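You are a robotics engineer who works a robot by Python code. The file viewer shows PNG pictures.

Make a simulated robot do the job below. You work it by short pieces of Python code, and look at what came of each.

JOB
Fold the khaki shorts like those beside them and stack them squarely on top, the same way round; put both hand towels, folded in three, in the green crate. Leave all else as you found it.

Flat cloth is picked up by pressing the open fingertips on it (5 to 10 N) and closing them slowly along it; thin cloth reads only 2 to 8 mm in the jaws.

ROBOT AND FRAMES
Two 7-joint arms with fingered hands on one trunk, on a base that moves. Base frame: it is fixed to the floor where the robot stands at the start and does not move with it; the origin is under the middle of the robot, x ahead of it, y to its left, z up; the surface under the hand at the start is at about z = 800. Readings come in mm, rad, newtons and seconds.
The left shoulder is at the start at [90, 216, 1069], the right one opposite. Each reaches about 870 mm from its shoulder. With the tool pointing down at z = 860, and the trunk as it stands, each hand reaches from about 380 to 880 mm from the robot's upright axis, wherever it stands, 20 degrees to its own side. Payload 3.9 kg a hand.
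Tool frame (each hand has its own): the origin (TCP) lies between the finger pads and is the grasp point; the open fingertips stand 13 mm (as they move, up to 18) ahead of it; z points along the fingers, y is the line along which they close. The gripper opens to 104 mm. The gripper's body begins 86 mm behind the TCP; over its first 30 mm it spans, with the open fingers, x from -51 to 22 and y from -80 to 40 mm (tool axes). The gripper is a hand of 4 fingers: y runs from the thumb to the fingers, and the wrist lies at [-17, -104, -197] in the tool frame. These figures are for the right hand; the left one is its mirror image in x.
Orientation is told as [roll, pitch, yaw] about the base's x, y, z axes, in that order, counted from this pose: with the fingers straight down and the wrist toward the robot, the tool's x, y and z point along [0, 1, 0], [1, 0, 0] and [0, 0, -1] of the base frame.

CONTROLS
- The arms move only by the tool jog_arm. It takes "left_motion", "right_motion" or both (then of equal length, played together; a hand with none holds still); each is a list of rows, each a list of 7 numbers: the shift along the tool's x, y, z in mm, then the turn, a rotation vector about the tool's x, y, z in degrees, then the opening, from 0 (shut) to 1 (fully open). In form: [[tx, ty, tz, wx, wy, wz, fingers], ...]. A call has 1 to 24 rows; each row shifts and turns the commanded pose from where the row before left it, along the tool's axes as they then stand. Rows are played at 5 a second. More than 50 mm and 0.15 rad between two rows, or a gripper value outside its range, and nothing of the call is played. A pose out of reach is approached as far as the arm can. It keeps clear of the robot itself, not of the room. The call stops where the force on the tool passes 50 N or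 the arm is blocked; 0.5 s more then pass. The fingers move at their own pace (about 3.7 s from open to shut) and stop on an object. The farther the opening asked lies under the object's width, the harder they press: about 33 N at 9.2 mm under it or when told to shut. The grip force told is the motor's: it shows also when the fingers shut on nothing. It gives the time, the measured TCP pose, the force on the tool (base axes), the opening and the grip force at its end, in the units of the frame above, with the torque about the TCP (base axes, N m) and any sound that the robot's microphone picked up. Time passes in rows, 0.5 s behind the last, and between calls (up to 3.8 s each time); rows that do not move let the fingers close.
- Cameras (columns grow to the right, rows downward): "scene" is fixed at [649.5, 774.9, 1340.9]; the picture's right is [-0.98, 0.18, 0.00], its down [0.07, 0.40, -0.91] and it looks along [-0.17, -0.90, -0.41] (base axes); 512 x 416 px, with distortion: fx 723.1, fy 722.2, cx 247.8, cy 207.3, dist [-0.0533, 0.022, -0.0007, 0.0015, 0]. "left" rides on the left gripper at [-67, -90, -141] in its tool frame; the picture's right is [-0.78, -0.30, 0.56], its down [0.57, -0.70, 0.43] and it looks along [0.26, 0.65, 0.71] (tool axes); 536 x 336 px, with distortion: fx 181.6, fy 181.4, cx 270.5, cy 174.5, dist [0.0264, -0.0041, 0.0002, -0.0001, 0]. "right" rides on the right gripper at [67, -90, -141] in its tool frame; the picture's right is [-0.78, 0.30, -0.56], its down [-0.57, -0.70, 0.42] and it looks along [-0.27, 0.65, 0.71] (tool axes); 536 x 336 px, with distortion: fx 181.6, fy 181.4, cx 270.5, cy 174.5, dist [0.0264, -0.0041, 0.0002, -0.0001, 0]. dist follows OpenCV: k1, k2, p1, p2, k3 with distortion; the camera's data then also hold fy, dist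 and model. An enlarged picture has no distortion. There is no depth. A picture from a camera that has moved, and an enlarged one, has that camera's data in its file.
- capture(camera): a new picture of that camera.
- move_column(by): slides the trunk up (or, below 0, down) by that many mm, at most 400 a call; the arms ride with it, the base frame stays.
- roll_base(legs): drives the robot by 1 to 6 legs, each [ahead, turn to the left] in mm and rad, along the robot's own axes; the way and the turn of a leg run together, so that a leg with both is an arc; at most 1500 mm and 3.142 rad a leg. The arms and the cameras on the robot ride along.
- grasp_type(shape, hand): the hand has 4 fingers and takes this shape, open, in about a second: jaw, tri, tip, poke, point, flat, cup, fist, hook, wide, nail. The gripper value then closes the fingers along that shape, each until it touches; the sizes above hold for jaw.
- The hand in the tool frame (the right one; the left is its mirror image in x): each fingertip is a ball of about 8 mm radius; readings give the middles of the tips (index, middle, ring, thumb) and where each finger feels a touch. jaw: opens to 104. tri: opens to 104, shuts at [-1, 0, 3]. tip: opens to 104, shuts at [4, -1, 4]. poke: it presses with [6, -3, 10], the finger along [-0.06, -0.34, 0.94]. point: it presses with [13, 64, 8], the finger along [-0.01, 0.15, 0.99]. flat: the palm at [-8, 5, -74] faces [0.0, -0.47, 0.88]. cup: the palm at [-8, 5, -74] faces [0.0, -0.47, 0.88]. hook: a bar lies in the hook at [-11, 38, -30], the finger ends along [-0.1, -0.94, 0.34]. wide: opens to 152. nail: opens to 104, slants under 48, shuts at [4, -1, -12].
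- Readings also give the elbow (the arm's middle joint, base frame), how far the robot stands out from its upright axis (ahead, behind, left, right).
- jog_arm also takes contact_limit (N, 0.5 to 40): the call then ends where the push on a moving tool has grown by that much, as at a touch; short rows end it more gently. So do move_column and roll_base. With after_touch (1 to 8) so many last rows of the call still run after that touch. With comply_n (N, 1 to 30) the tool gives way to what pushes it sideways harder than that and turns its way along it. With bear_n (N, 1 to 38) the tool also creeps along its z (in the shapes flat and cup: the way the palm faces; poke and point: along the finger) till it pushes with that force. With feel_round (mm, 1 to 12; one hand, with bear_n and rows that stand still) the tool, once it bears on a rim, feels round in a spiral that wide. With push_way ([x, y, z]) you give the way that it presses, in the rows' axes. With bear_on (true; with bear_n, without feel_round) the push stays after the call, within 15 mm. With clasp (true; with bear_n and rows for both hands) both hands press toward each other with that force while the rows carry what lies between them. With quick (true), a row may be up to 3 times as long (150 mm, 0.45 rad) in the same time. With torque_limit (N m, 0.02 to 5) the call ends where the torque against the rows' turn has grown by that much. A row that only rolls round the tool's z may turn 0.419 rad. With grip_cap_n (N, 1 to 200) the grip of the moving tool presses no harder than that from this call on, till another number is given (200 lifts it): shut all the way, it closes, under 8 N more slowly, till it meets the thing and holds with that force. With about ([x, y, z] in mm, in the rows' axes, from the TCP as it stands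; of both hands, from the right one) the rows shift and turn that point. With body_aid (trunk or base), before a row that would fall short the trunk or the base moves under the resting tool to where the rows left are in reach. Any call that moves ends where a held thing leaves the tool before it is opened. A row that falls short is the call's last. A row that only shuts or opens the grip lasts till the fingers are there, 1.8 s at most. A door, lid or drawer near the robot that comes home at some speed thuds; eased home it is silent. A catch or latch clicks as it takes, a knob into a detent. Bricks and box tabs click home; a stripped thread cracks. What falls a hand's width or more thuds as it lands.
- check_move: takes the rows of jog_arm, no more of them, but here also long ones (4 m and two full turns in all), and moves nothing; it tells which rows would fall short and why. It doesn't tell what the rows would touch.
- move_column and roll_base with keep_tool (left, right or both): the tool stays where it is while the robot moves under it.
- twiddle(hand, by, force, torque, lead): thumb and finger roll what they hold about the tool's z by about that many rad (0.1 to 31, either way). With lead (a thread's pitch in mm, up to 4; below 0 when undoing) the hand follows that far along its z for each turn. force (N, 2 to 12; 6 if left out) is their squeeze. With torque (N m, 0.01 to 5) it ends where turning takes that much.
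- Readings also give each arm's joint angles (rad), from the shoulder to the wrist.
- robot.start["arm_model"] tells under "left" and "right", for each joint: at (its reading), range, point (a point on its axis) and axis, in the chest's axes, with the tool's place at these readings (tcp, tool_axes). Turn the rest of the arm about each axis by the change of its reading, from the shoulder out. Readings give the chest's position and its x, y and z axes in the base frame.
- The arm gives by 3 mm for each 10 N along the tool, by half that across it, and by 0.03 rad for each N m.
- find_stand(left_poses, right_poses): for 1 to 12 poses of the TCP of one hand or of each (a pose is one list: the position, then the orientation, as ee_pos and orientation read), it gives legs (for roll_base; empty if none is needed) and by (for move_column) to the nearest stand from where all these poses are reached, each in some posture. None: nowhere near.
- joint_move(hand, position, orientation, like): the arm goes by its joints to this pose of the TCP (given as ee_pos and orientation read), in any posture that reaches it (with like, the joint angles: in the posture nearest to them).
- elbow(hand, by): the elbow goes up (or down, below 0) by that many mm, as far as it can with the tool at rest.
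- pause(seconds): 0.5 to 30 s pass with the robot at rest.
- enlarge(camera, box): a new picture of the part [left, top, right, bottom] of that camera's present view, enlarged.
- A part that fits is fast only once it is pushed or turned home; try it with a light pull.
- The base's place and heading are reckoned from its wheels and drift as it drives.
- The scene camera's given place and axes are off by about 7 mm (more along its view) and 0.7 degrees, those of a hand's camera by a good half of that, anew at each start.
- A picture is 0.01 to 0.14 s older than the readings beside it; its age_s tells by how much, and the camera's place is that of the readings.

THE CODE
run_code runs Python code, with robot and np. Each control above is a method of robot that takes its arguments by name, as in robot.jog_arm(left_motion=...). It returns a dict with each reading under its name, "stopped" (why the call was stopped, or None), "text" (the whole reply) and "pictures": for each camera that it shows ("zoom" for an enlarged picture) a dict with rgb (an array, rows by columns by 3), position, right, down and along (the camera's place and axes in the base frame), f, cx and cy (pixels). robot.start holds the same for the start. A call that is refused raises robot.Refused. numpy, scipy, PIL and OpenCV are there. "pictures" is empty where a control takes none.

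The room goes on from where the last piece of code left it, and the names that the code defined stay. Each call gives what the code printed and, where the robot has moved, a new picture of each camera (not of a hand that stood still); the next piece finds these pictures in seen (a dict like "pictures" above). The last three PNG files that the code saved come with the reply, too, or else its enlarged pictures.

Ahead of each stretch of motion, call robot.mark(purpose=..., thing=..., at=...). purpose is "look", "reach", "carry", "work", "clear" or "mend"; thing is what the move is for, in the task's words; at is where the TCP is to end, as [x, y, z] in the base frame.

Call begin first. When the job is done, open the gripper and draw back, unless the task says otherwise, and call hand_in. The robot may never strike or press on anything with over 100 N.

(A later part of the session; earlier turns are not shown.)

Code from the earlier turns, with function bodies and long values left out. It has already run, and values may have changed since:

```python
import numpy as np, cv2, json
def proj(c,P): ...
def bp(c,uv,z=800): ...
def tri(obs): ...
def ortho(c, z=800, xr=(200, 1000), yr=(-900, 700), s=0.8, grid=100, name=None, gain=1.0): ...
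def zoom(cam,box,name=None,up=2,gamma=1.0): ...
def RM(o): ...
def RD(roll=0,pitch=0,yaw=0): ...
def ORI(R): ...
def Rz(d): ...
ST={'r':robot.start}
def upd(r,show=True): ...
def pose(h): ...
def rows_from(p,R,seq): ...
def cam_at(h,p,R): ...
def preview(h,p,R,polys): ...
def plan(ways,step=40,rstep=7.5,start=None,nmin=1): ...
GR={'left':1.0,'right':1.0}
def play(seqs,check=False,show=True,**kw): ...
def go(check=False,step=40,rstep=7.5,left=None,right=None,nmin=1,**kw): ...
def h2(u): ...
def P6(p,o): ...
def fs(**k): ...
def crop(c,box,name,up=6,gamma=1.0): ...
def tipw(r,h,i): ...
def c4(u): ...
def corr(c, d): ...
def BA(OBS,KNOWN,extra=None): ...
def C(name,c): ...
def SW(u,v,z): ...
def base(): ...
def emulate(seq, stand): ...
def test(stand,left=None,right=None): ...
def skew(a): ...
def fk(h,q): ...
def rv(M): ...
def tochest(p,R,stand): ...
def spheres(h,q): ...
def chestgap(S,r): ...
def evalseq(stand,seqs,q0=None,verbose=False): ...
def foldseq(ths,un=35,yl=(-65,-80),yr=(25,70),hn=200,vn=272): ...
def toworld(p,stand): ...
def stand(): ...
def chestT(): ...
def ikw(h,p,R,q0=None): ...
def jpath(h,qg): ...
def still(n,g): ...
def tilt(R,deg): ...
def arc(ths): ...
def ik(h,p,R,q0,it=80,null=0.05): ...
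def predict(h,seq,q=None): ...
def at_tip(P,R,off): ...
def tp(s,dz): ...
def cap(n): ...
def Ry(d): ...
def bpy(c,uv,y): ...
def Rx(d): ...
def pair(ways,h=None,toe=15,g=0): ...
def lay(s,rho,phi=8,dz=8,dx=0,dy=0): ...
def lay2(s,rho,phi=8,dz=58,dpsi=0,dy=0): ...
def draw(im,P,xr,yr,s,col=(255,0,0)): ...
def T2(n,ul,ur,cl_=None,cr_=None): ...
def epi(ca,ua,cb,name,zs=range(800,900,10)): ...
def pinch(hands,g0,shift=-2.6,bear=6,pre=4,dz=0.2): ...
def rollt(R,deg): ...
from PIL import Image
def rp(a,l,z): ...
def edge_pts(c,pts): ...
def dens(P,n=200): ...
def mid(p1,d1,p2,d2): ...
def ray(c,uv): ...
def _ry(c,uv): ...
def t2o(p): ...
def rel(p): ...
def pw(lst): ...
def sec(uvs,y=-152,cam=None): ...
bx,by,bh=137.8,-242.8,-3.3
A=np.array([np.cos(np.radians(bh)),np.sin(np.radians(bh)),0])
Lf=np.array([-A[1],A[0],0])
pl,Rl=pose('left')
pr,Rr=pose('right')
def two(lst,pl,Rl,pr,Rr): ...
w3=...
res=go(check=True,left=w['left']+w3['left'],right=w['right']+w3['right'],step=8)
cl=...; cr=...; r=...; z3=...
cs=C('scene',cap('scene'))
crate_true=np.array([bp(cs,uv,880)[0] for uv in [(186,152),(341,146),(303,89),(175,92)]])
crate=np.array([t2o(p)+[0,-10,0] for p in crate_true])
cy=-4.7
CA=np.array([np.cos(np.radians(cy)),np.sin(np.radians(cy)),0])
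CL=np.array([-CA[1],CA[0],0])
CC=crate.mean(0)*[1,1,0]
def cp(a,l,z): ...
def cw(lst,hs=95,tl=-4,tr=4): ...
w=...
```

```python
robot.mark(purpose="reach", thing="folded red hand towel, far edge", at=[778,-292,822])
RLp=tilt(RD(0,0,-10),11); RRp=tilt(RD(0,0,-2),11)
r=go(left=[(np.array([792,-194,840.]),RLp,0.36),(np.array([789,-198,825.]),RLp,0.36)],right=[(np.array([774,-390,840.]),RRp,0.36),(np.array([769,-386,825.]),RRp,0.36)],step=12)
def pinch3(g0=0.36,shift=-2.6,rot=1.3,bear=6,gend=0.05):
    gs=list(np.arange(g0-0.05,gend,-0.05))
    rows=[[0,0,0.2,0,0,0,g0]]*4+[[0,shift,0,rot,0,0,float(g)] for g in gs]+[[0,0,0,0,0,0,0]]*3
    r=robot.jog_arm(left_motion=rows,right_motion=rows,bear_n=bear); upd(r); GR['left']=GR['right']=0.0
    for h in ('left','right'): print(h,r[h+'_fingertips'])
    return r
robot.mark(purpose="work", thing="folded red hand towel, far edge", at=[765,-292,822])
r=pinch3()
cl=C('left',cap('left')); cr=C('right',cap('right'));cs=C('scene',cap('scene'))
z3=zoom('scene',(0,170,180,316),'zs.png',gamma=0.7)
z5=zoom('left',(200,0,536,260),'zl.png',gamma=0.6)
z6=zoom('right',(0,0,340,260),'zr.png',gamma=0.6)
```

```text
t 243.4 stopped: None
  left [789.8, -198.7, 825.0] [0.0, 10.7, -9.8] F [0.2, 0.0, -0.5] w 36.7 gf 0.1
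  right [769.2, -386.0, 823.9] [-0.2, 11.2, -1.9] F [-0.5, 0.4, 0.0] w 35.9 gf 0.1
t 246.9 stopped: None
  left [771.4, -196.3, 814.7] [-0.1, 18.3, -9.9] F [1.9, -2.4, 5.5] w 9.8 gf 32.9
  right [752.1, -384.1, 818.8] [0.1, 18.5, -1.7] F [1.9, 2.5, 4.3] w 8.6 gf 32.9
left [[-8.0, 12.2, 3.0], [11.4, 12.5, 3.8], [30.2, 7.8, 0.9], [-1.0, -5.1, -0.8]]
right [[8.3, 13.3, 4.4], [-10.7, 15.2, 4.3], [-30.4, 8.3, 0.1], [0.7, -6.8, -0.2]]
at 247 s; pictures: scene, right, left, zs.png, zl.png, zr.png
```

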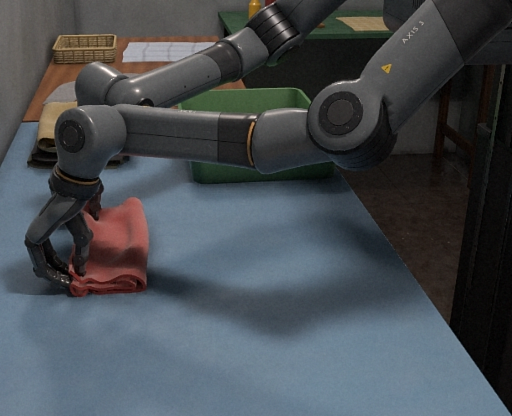

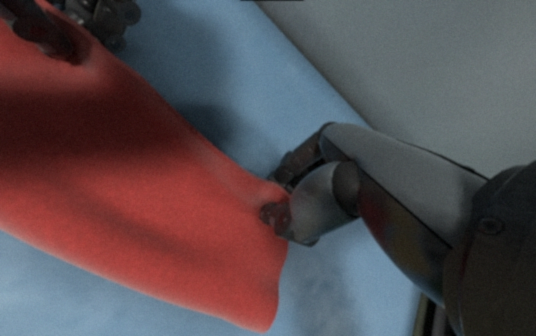

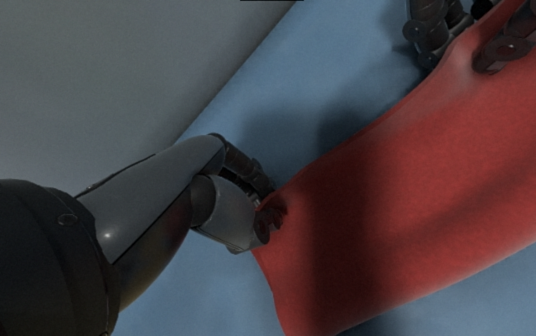

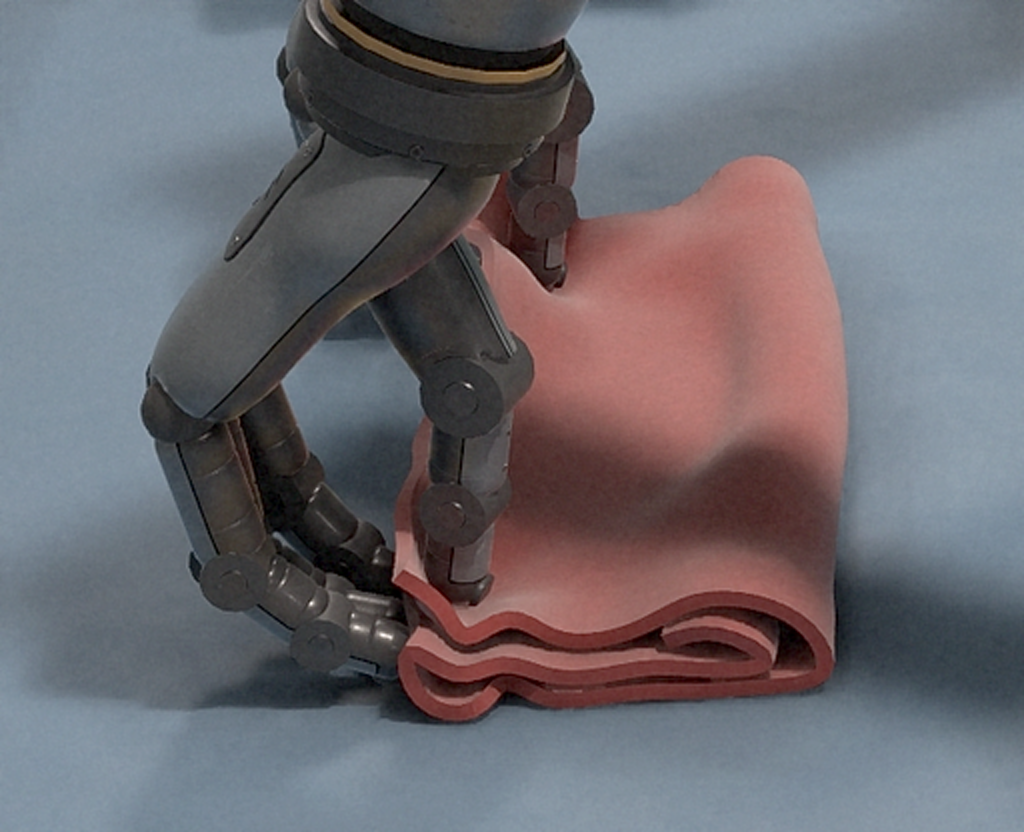

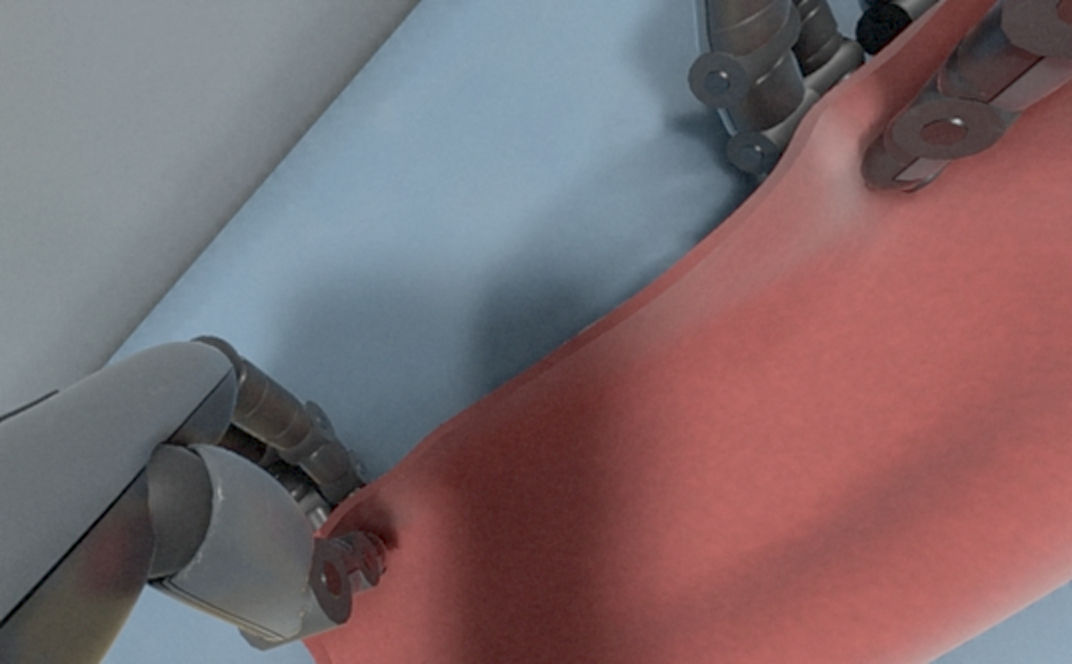

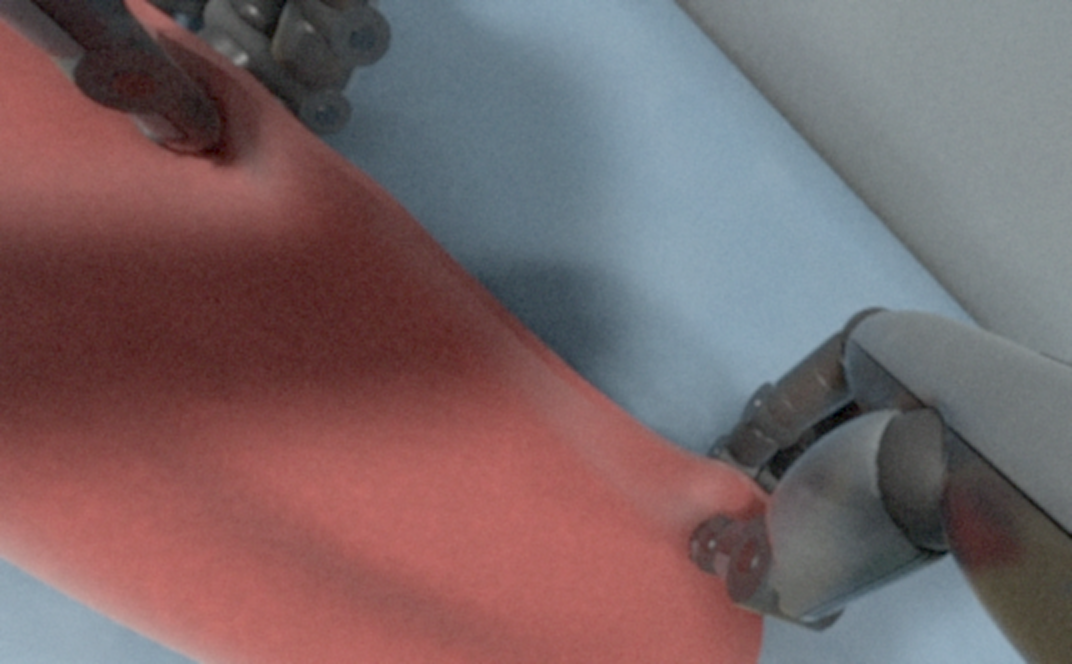

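```python
pl,Rl=pose('left'); pr,Rr=pose('right')
robot.mark(purpose="carry", thing="folded red hand towel", at=cp(45,0,850).round().tolist())
w=two([(-3,0,-1,840,0,0),(-20,0,-1.5,885,-4,0),(-55,5,-1.5,945,-10,0),(-95,12,-1.5,1015,-18,0)],pl,Rl,pr,Rr)
r=go(**w,step=22)
cl=C('left',cap('left')); cr=C('right',cap('right'));cs=C('scene',cap('scene'))
z3=zoom('scene',(60,90,260,253),'zs.png',gamma=0.6)
```

```text
t 249.8 stopped: None
  left [677.9, -178.5, 1011.3] [-0.1, 0.7, -10.0] F [0.5, -0.2, -0.5] w 6.2 gf 32.8
  right [657.7, -365.2, 1012.2] [0.1, 1.1, -2.2] F [-0.1, 1.0, -0.4] w 6.6 gf 32.3
at 250 s; pictures: scene, right, left, zs.png
```

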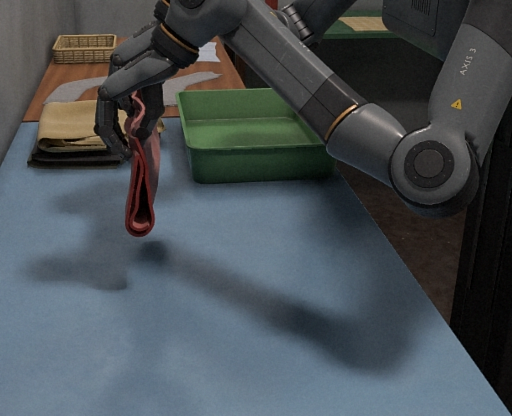

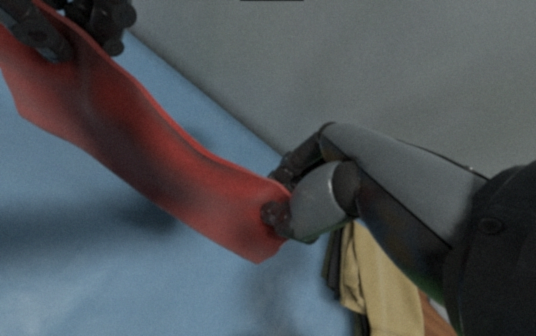

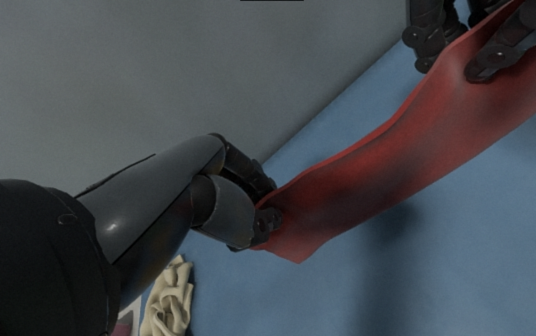

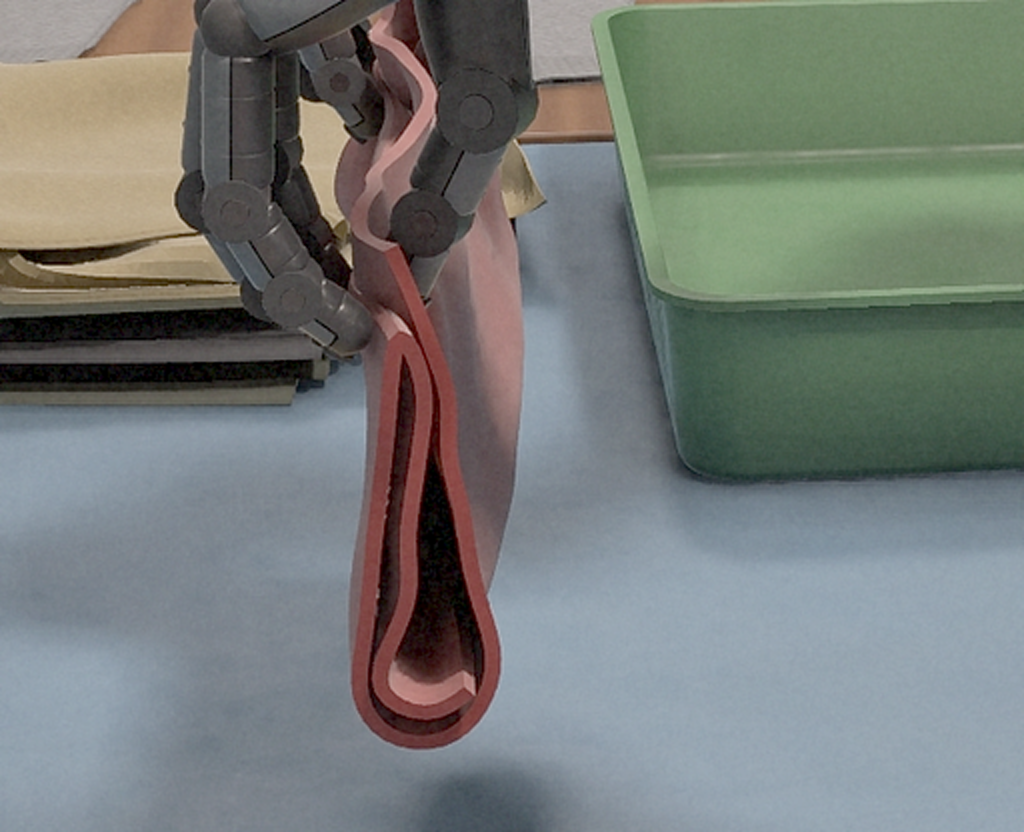

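```python
a=sec([(420,748),(400,335),(390,248)],y=-140)
print(t2o(bp(cs,(140,236),900)[0]))
if a[0,2]>893:
    r=robot.roll_base(legs=[[0,np.radians(-50)]]); upd(r); print(stand())
    cl=C('left',cap('left')); cr=C('right',cap('right'));cs=C('scene',cap('scene'))
    o=ortho(cl,880,(150,650),(-1000,-400),1.4,50,'ol.png',1.3);o=ortho(cr,880,(150,650),(-1000,-400),1.4,50,'or.png',1.3)
```

```text
[[675.0, 894.0], [673.0, 1014.0], [674.0, 1038.0]]
[120. 144.]
[ 671.50702515 -105.53401531  900.        ]
t 254.4 stopped: None
  left [544.1, -601.1, 1011.6] [-0.2, 0.7, -58.0] F [-0.4, -0.9, -0.4] w 5.9 gf 33.1
  right [392.3, -711.6, 1012.5] [-0.2, 0.8, -50.1] F [0.8, 1.0, -0.2] w 5.9 gf 33.1
(136.4, -238.4, np.float64(-51.56620156177409), 238.70000000000005)
at 255 s; pictures: scene, right, left, ol.png, or.png
```

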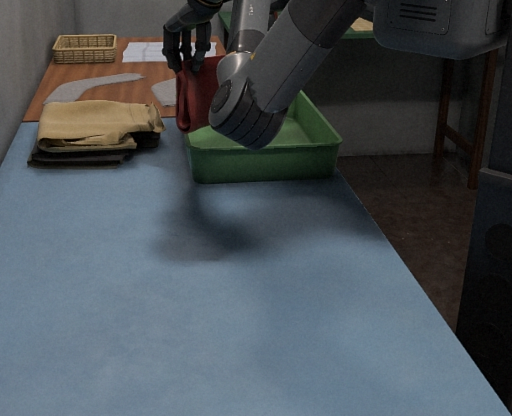

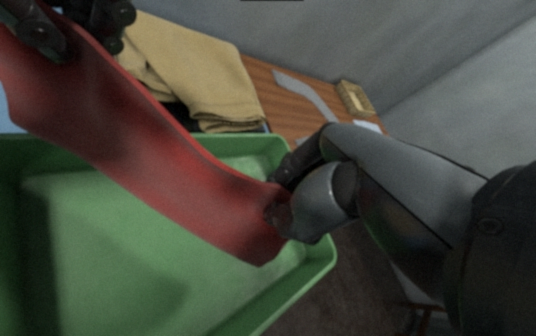

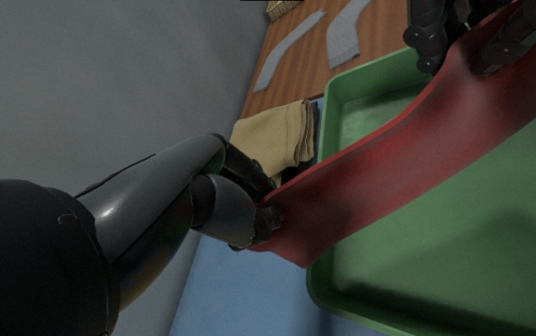

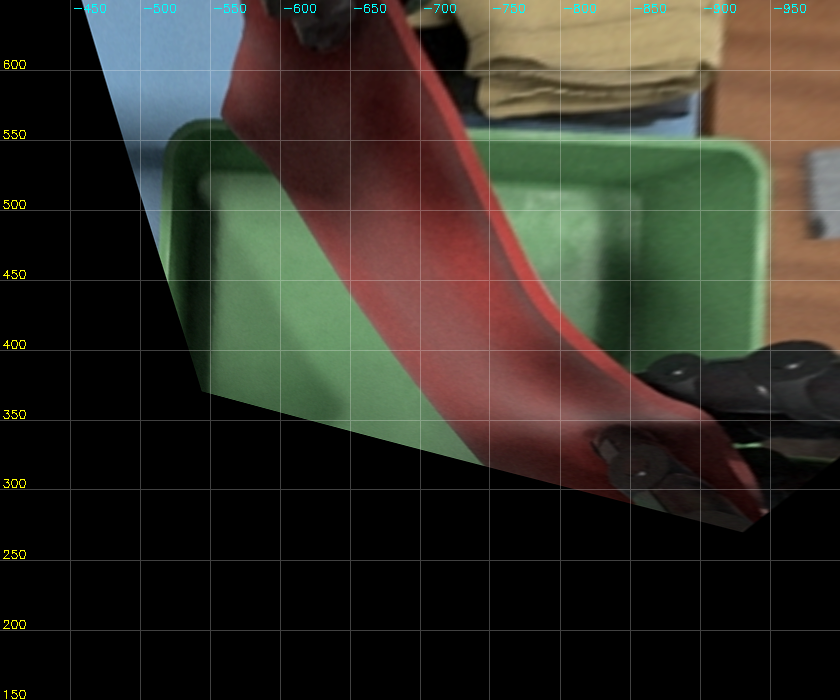

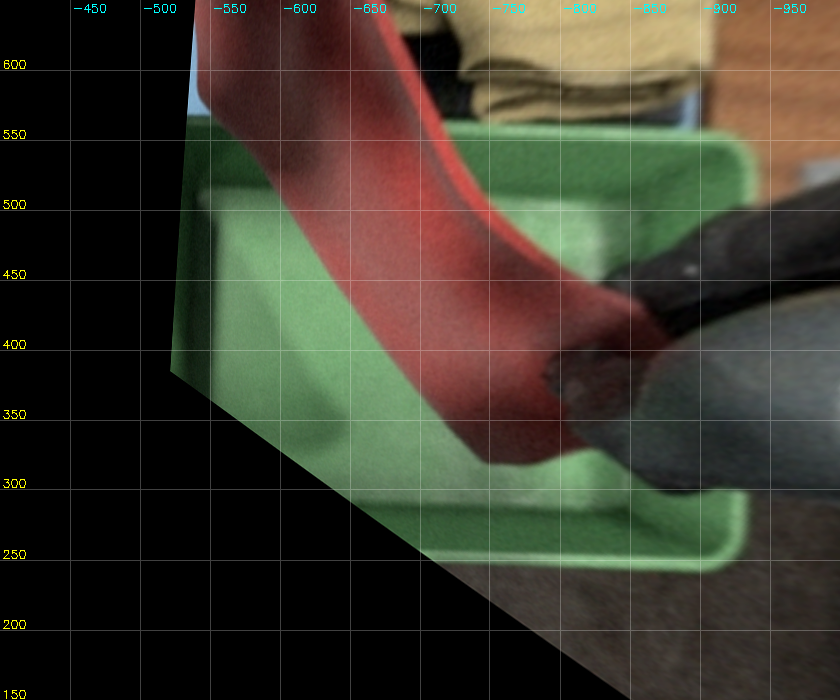

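```python
cy=-2.3
CA=np.array([np.cos(np.radians(cy)),np.sin(np.radians(cy)),0]); CL=np.array([-CA[1],CA[0],0]); CC=np.array([403,-728,0.])
def pr2(M,psi,t,g,hs=93.8,tl=-4,tr=4):
    l=np.array([-np.sin(np.radians(psi)),np.cos(np.radians(psi)),0])
    return (np.array(M,float)+hs*l,tilt(RD(0,0,psi+tl),t),g),(np.array(M,float)-hs*l,tilt(RD(0,0,psi+tr),t),g)
def mk(lst,**kw):
    x=[pr2(*a,**kw) for a in lst]; return dict(left=[a[0] for a in x],right=[a[1] for a in x])
wa=mk([((430,-680,1020),-40,2,0),((385,-705,1012),-23,4,0),((345,-722,985),-8,7,0),(cp(-70,0,930),cy,10,0),(cp(-42,0,905),cy,16,0),(cp(-6,0,876),cy,24,0),(cp(20,0,840),cy,30,0)])
res=go(check=True,**wa,step=20,rstep=5)
if 'short' not in str(res):
    r=go(**wa,step=20,rstep=5)
    print(r['left_elbow'],r['right_elbow'])
    cl=C('left',cap('left')); cr=C('right',cap('right'));cs=C('scene',cap('scene'))
    z3=zoom('scene',(160,40,360,203),'zs.png',gamma=0.6)
    o=ortho(cl,815,(230,580),(-950,-500),1.8,50,'ol.png',1.3);o=ortho(cr,815,(230,580),(-950,-500),1.8,50,'or.png',1.3)
```

```text
20 rows; every row is in reach
left fingertips at the last pose, as now bent (base frame): [[435.0, -644.0, 829.0], [436.0, -625.0, 831.0], [434.0, -606.0, 837.0], [423.0, -638.0, 842.0]]
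right fingertips at the last pose, as now bent (base frame): [[428.0, -814.0, 830.0], [430.0, -833.0, 827.0], [426.0, -852.0, 837.0], [415.0, -825.0, 843.0]]
t 261.0 stopped: None
  left [426.0, -634.6, 839.9] [0.1, 29.6, -6.4] F [0.0, -0.6, 0.0] w 4.3 gf 32.7
  right [417.9, -822.2, 840.6] [0.0, 30.1, 1.9] F [-0.2, 0.1, -0.3] w 4.7 gf 33.4
[585.0, -326.9, 1189.9] [131.9, -662.9, 1137.0]
at 261 s; pictures: scene, right, left, zs.png, ol.png, or.png
```

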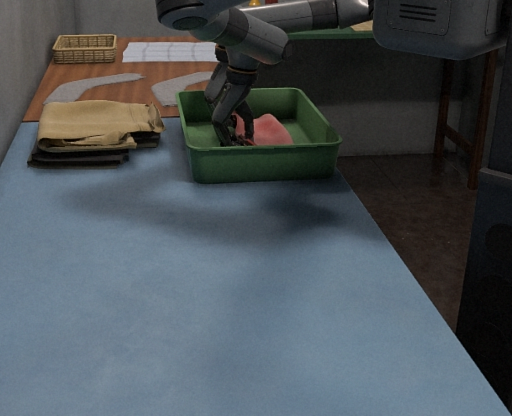

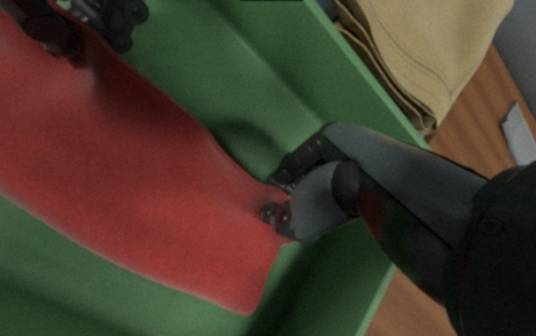

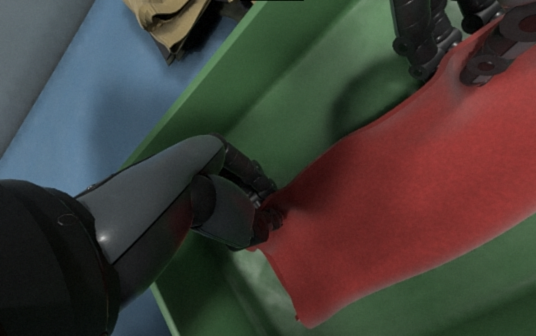

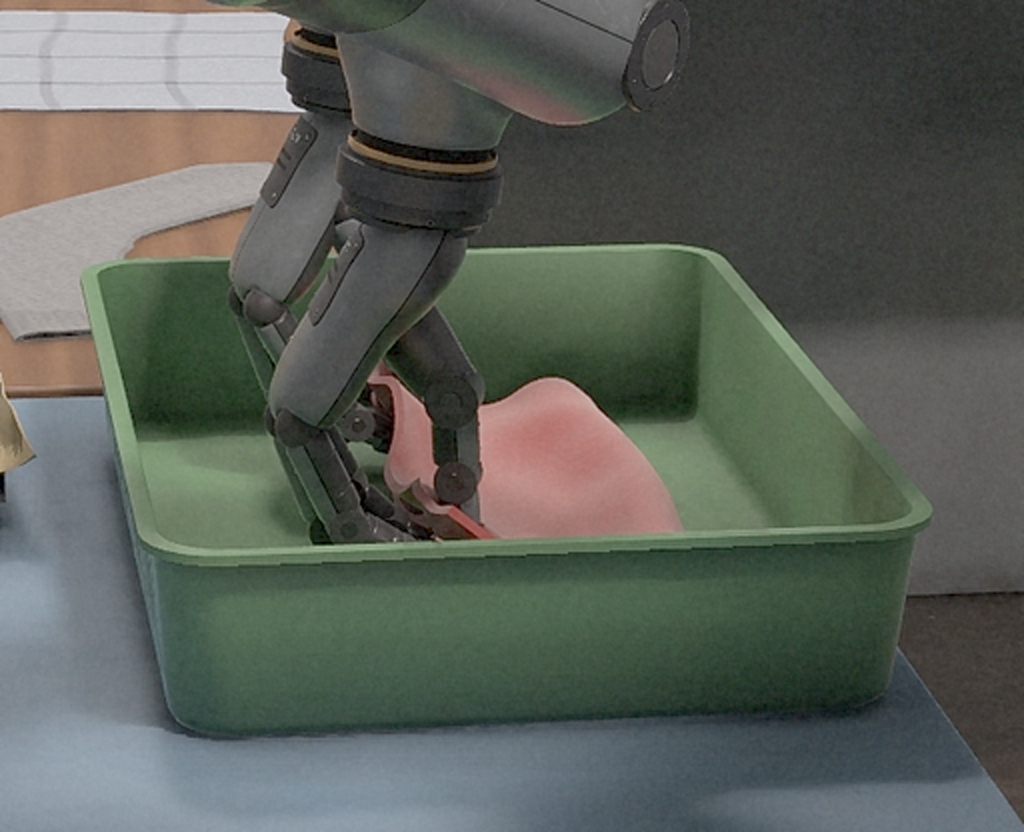

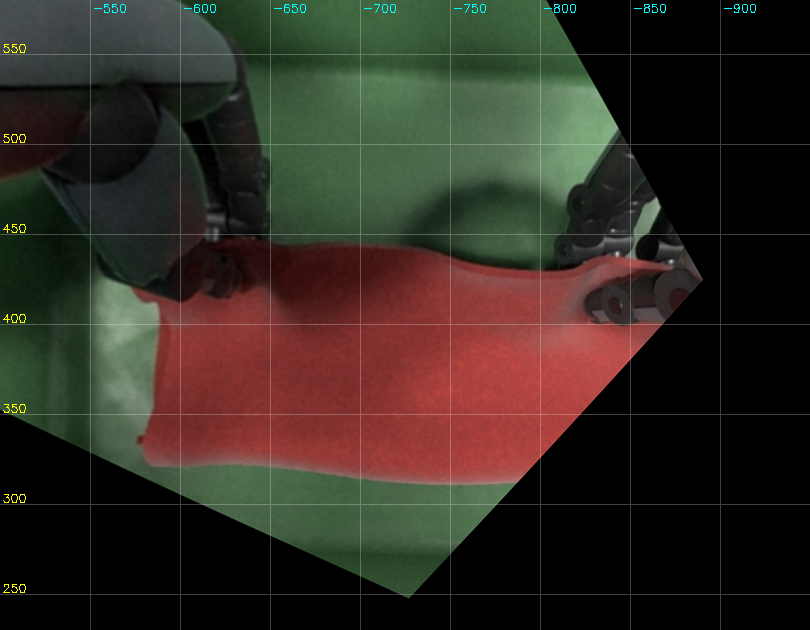

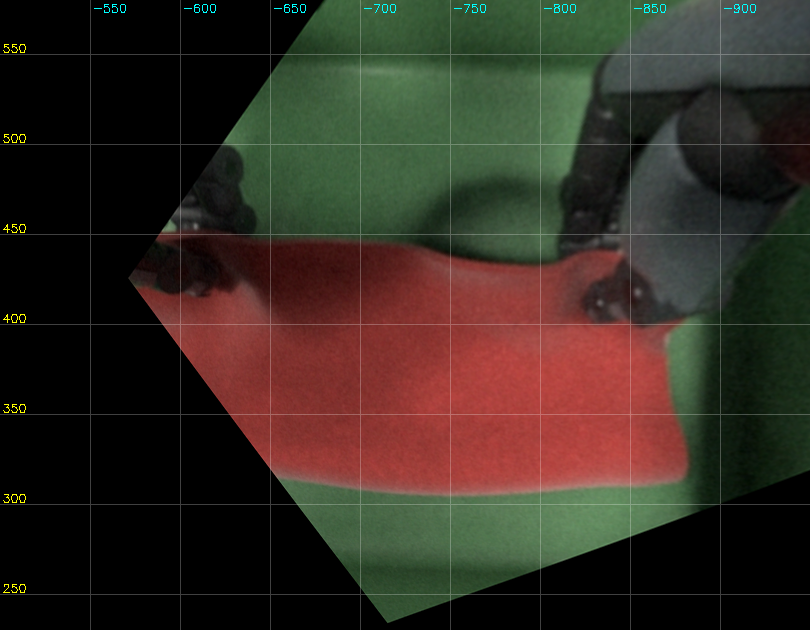

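```python
robot.mark(purpose="clear", thing="folded red hand towel", at=cp(40,0,950).round().tolist())
wb=mk([(cp(24,0,840),cy,29,0.08),(cp(30,0,840),cy,26,0.16),(cp(38,0,839),cy,21,0.22),(cp(48,0,839),cy,14,0.25),(cp(57,0,843),cy,7,0.25)])
r=go(**wb,step=7)
cl=C('left',cap('left')); cr=C('right',cap('right'));cs=C('scene',cap('scene'))
z3=zoom('scene',(160,40,360,203),'zs.png',gamma=0.6)
o=ortho(cl,820,(230,580),(-950,-500),1.8,50,'ol.png',1.3);o=ortho(cr,820,(230,580),(-950,-500),1.8,50,'or.png',1.3)
```

```text
t 263.0 stopped: None
  left [464.2, -636.9, 843.3] [-0.1, 7.2, -6.3] F [-0.3, -0.4, -0.5] w 23.4 gf 0.0
  right [457.0, -824.5, 842.3] [0.1, 6.9, 1.4] F [-0.1, 0.4, 0.2] w 25.0 gf 0.0
at 263 s; pictures: scene, right, left, zs.png, ol.png, or.png
```

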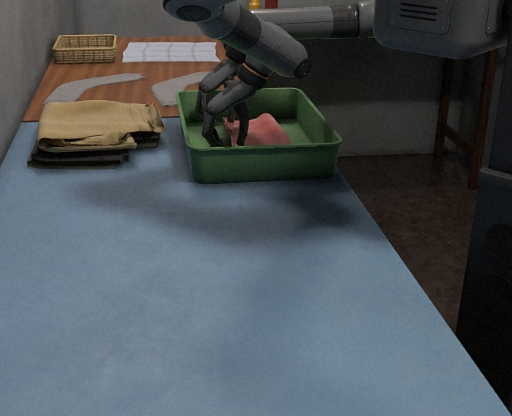

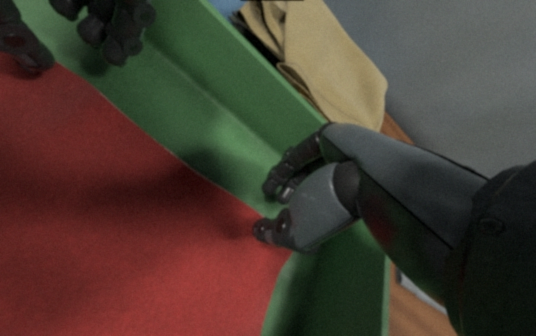

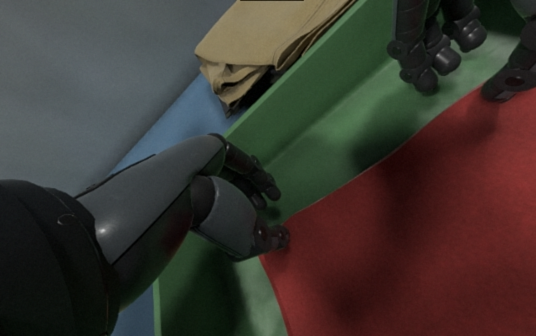

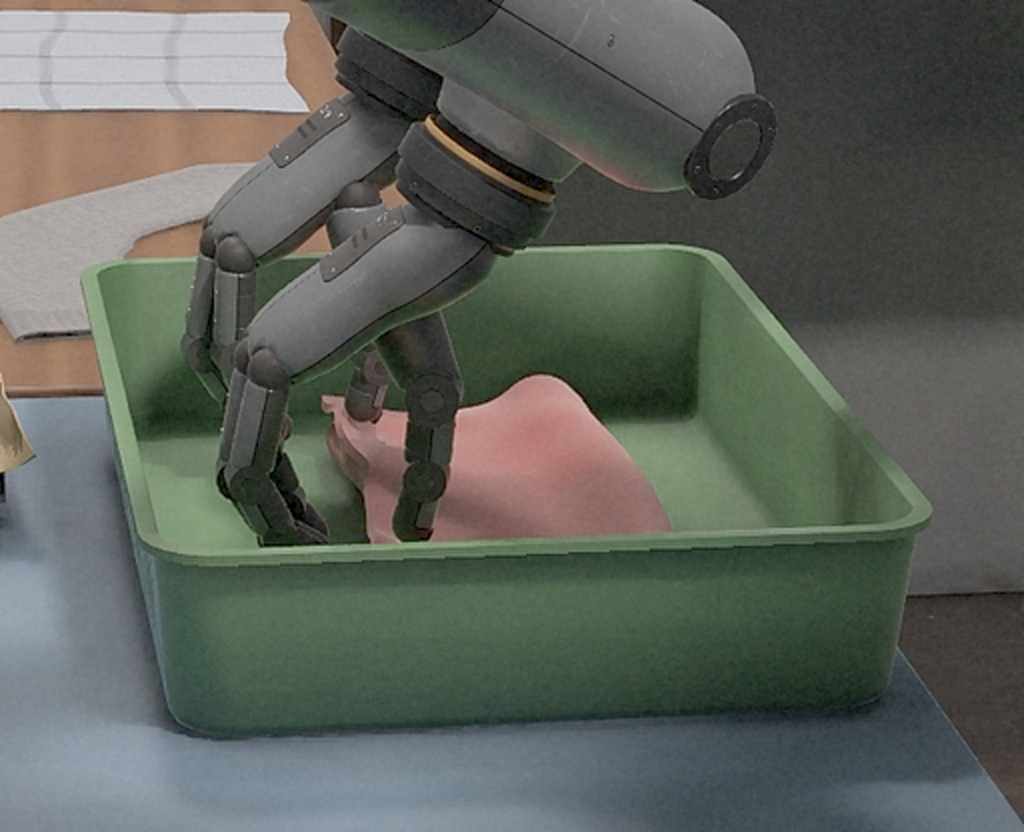

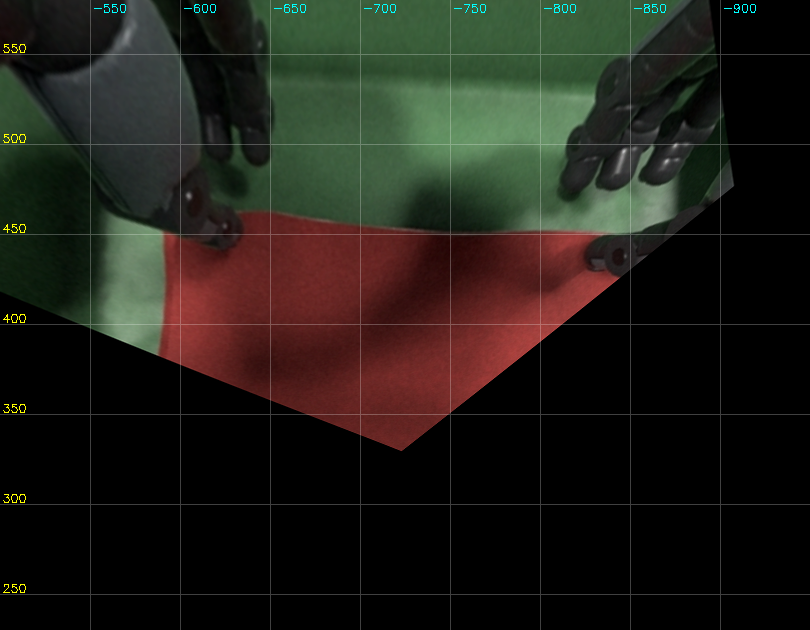

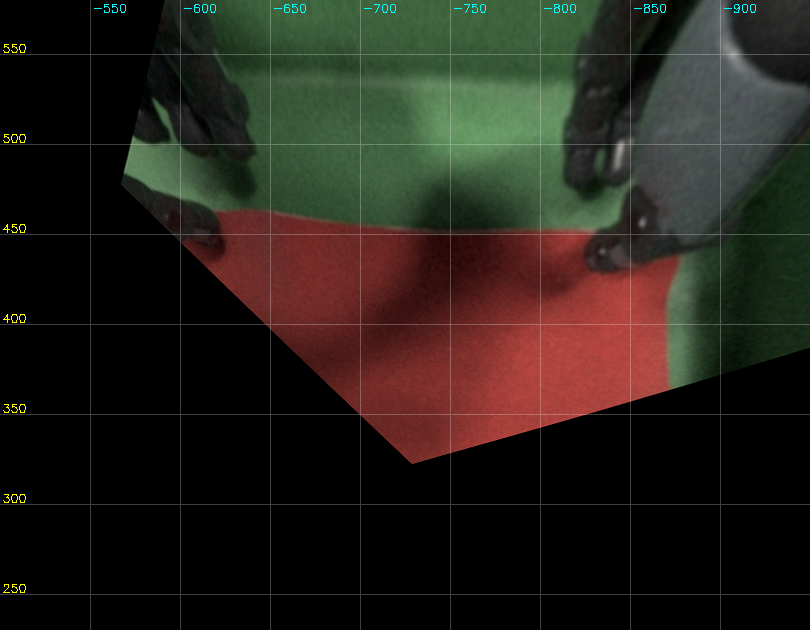

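```python
bx,by,bh=136.4,-238.4,-51.6
A=np.array([np.cos(np.radians(bh)),np.sin(np.radians(bh)),0]); Lf=np.array([-A[1],A[0],0])
wc=mk([(cp(52,0,880),cy,5,0.27),(cp(45,8,935),cy-8,3,0.3)])
wc['left']+=[(rp(560,120,1010),RD(0,0,bh-6),0.36)]; wc['right']+=[(rp(560,-120,1010),RD(0,0,bh+6),0.36)]
res=go(check=True,**wc,step=35)
if 'short' not in str(res):
    r=go(**wc,step=35)
    cl=C('left',cap('left')); cr=C('right',cap('right'));cs=C('scene',cap('scene'))
    o=ortho(cr,820,(230,580),(-950,-500),1.8,50,'or.png',1.3)
    z3=zoom('scene',(160,60,360,203),'zs.png',gamma=0.7)
    z5=zoom('left',(280,100,536,336),'zl.png',gamma=0.7)
```

```text
9 rows; every row is in reach
left fingertips at the last pose, as now bent (base frame): [[582.0, -624.0, 1005.0], [599.0, -614.0, 1005.0], [616.0, -604.0, 1009.0], [567.0, -584.0, 1006.0]]
right fingertips at the last pose, as now bent (base frame): [[412.0, -760.0, 1006.0], [397.0, -774.0, 1006.0], [383.0, -788.0, 1010.0], [376.0, -736.0, 1007.0]]
t 265.3 stopped: None
  left [578.6, -602.3, 1009.6] [-0.3, 0.2, -57.6] F [0.1, -0.7, -0.3] w 33.9 gf 0.1
  right [390.6, -751.1, 1009.6] [-0.1, -0.4, -45.8] F [0.2, 0.4, -0.3] w 36.7 gf 0.1
at 265 s; pictures: scene, right, left, or.png, zs.png, zl.png
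```

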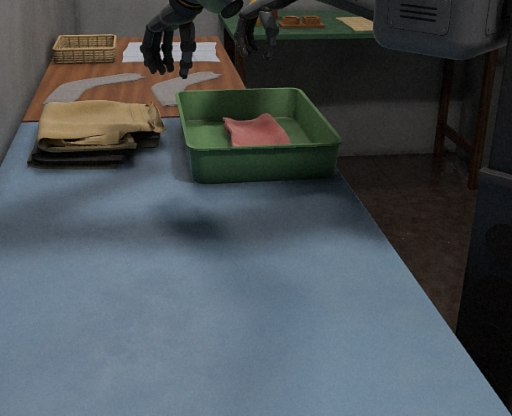

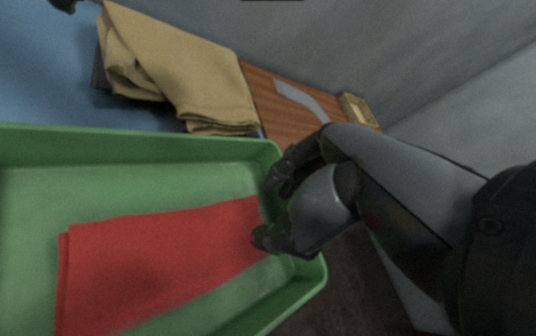

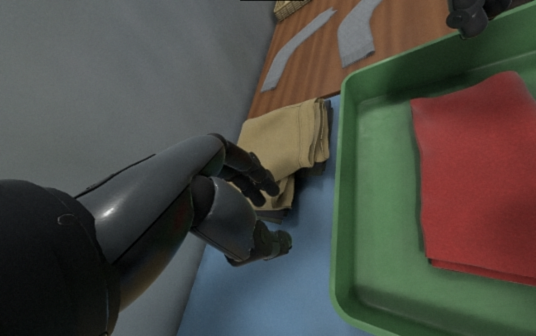

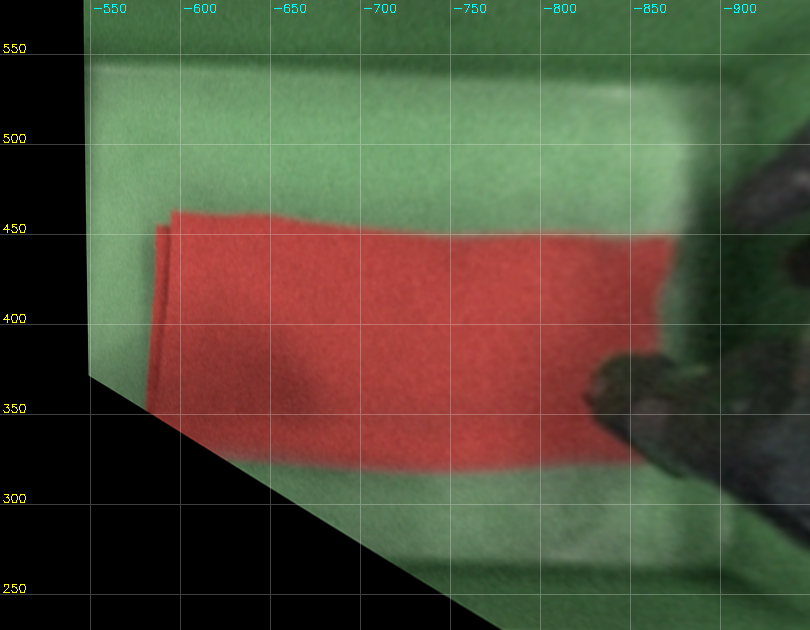

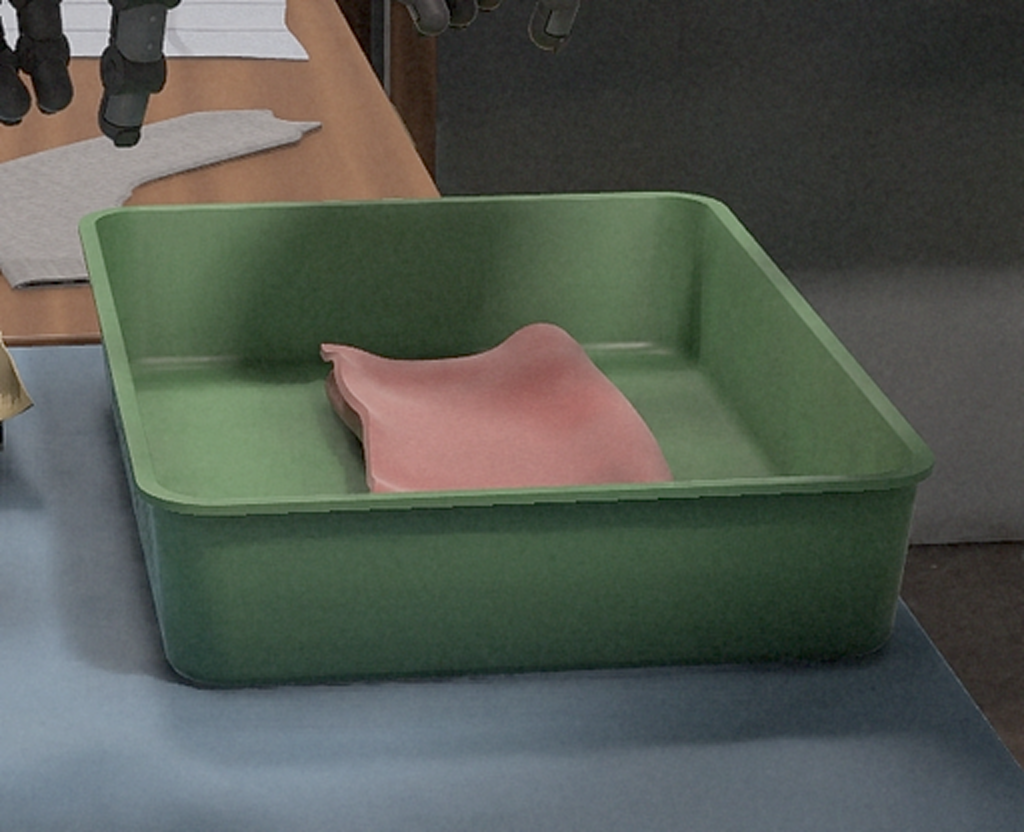

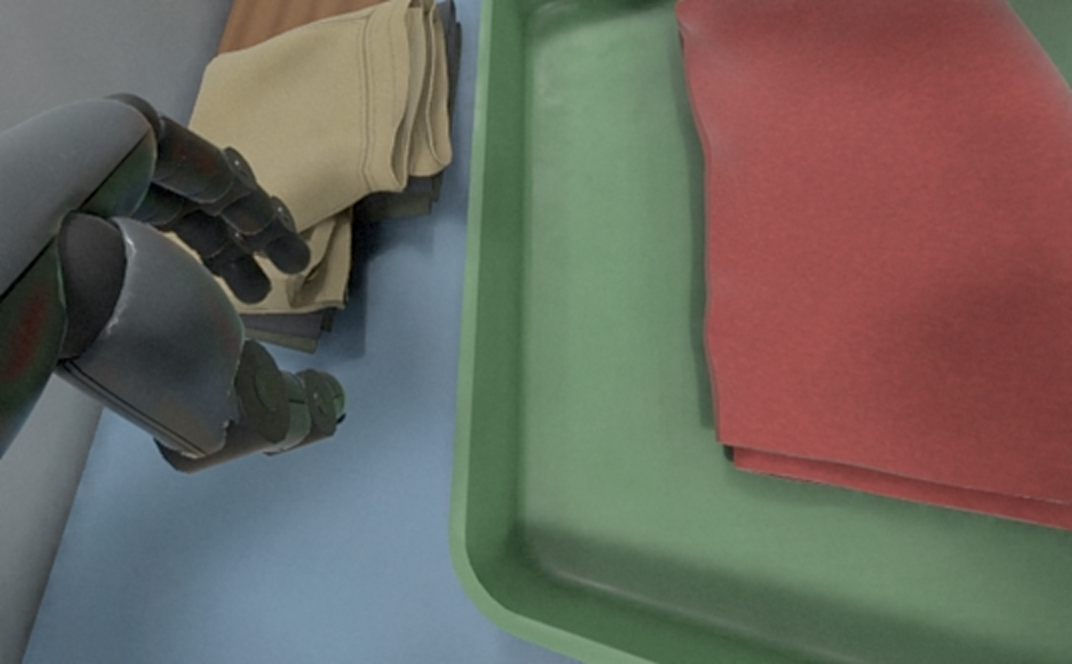

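```python
robot.mark(purpose="reach", thing="cream hand towel", at=[640,190,830])
r=robot.roll_base(legs=[[0,np.radians(60)],[70,np.radians(32)]]); upd(r); print(stand())
cl=C('left',cap('left')); cr=C('right',cap('right'));cs=C('scene',cap('scene'))
for n,c in (('left',cl),('right',cr)):
    Image.fromarray(np.asarray(c['rgb']).astype(np.uint8)).resize((1072,672),Image.LANCZOS).save(f'{n}_now.png')
o=ortho(cl,810,(450,1050),(0,520),1.5,50,'ol.png',1.1)
```

```text
t 270.3 stopped: None
  left [562.8, 226.7, 1009.6] [-0.3, 0.2, 32.2] F [0.8, 0.3, -0.3] w 33.9 gf 0.2
  right [711.0, 37.6, 1009.9] [-0.3, -0.1, 43.9] F [-0.4, 0.2, 0.1] w 36.7 gf 0.2
(196.4, -212.8, np.float64(38.61735539181749), 239.5)
at 270 s; pictures: scene, right, left, left_now.png, right_now.png, ol.png
```

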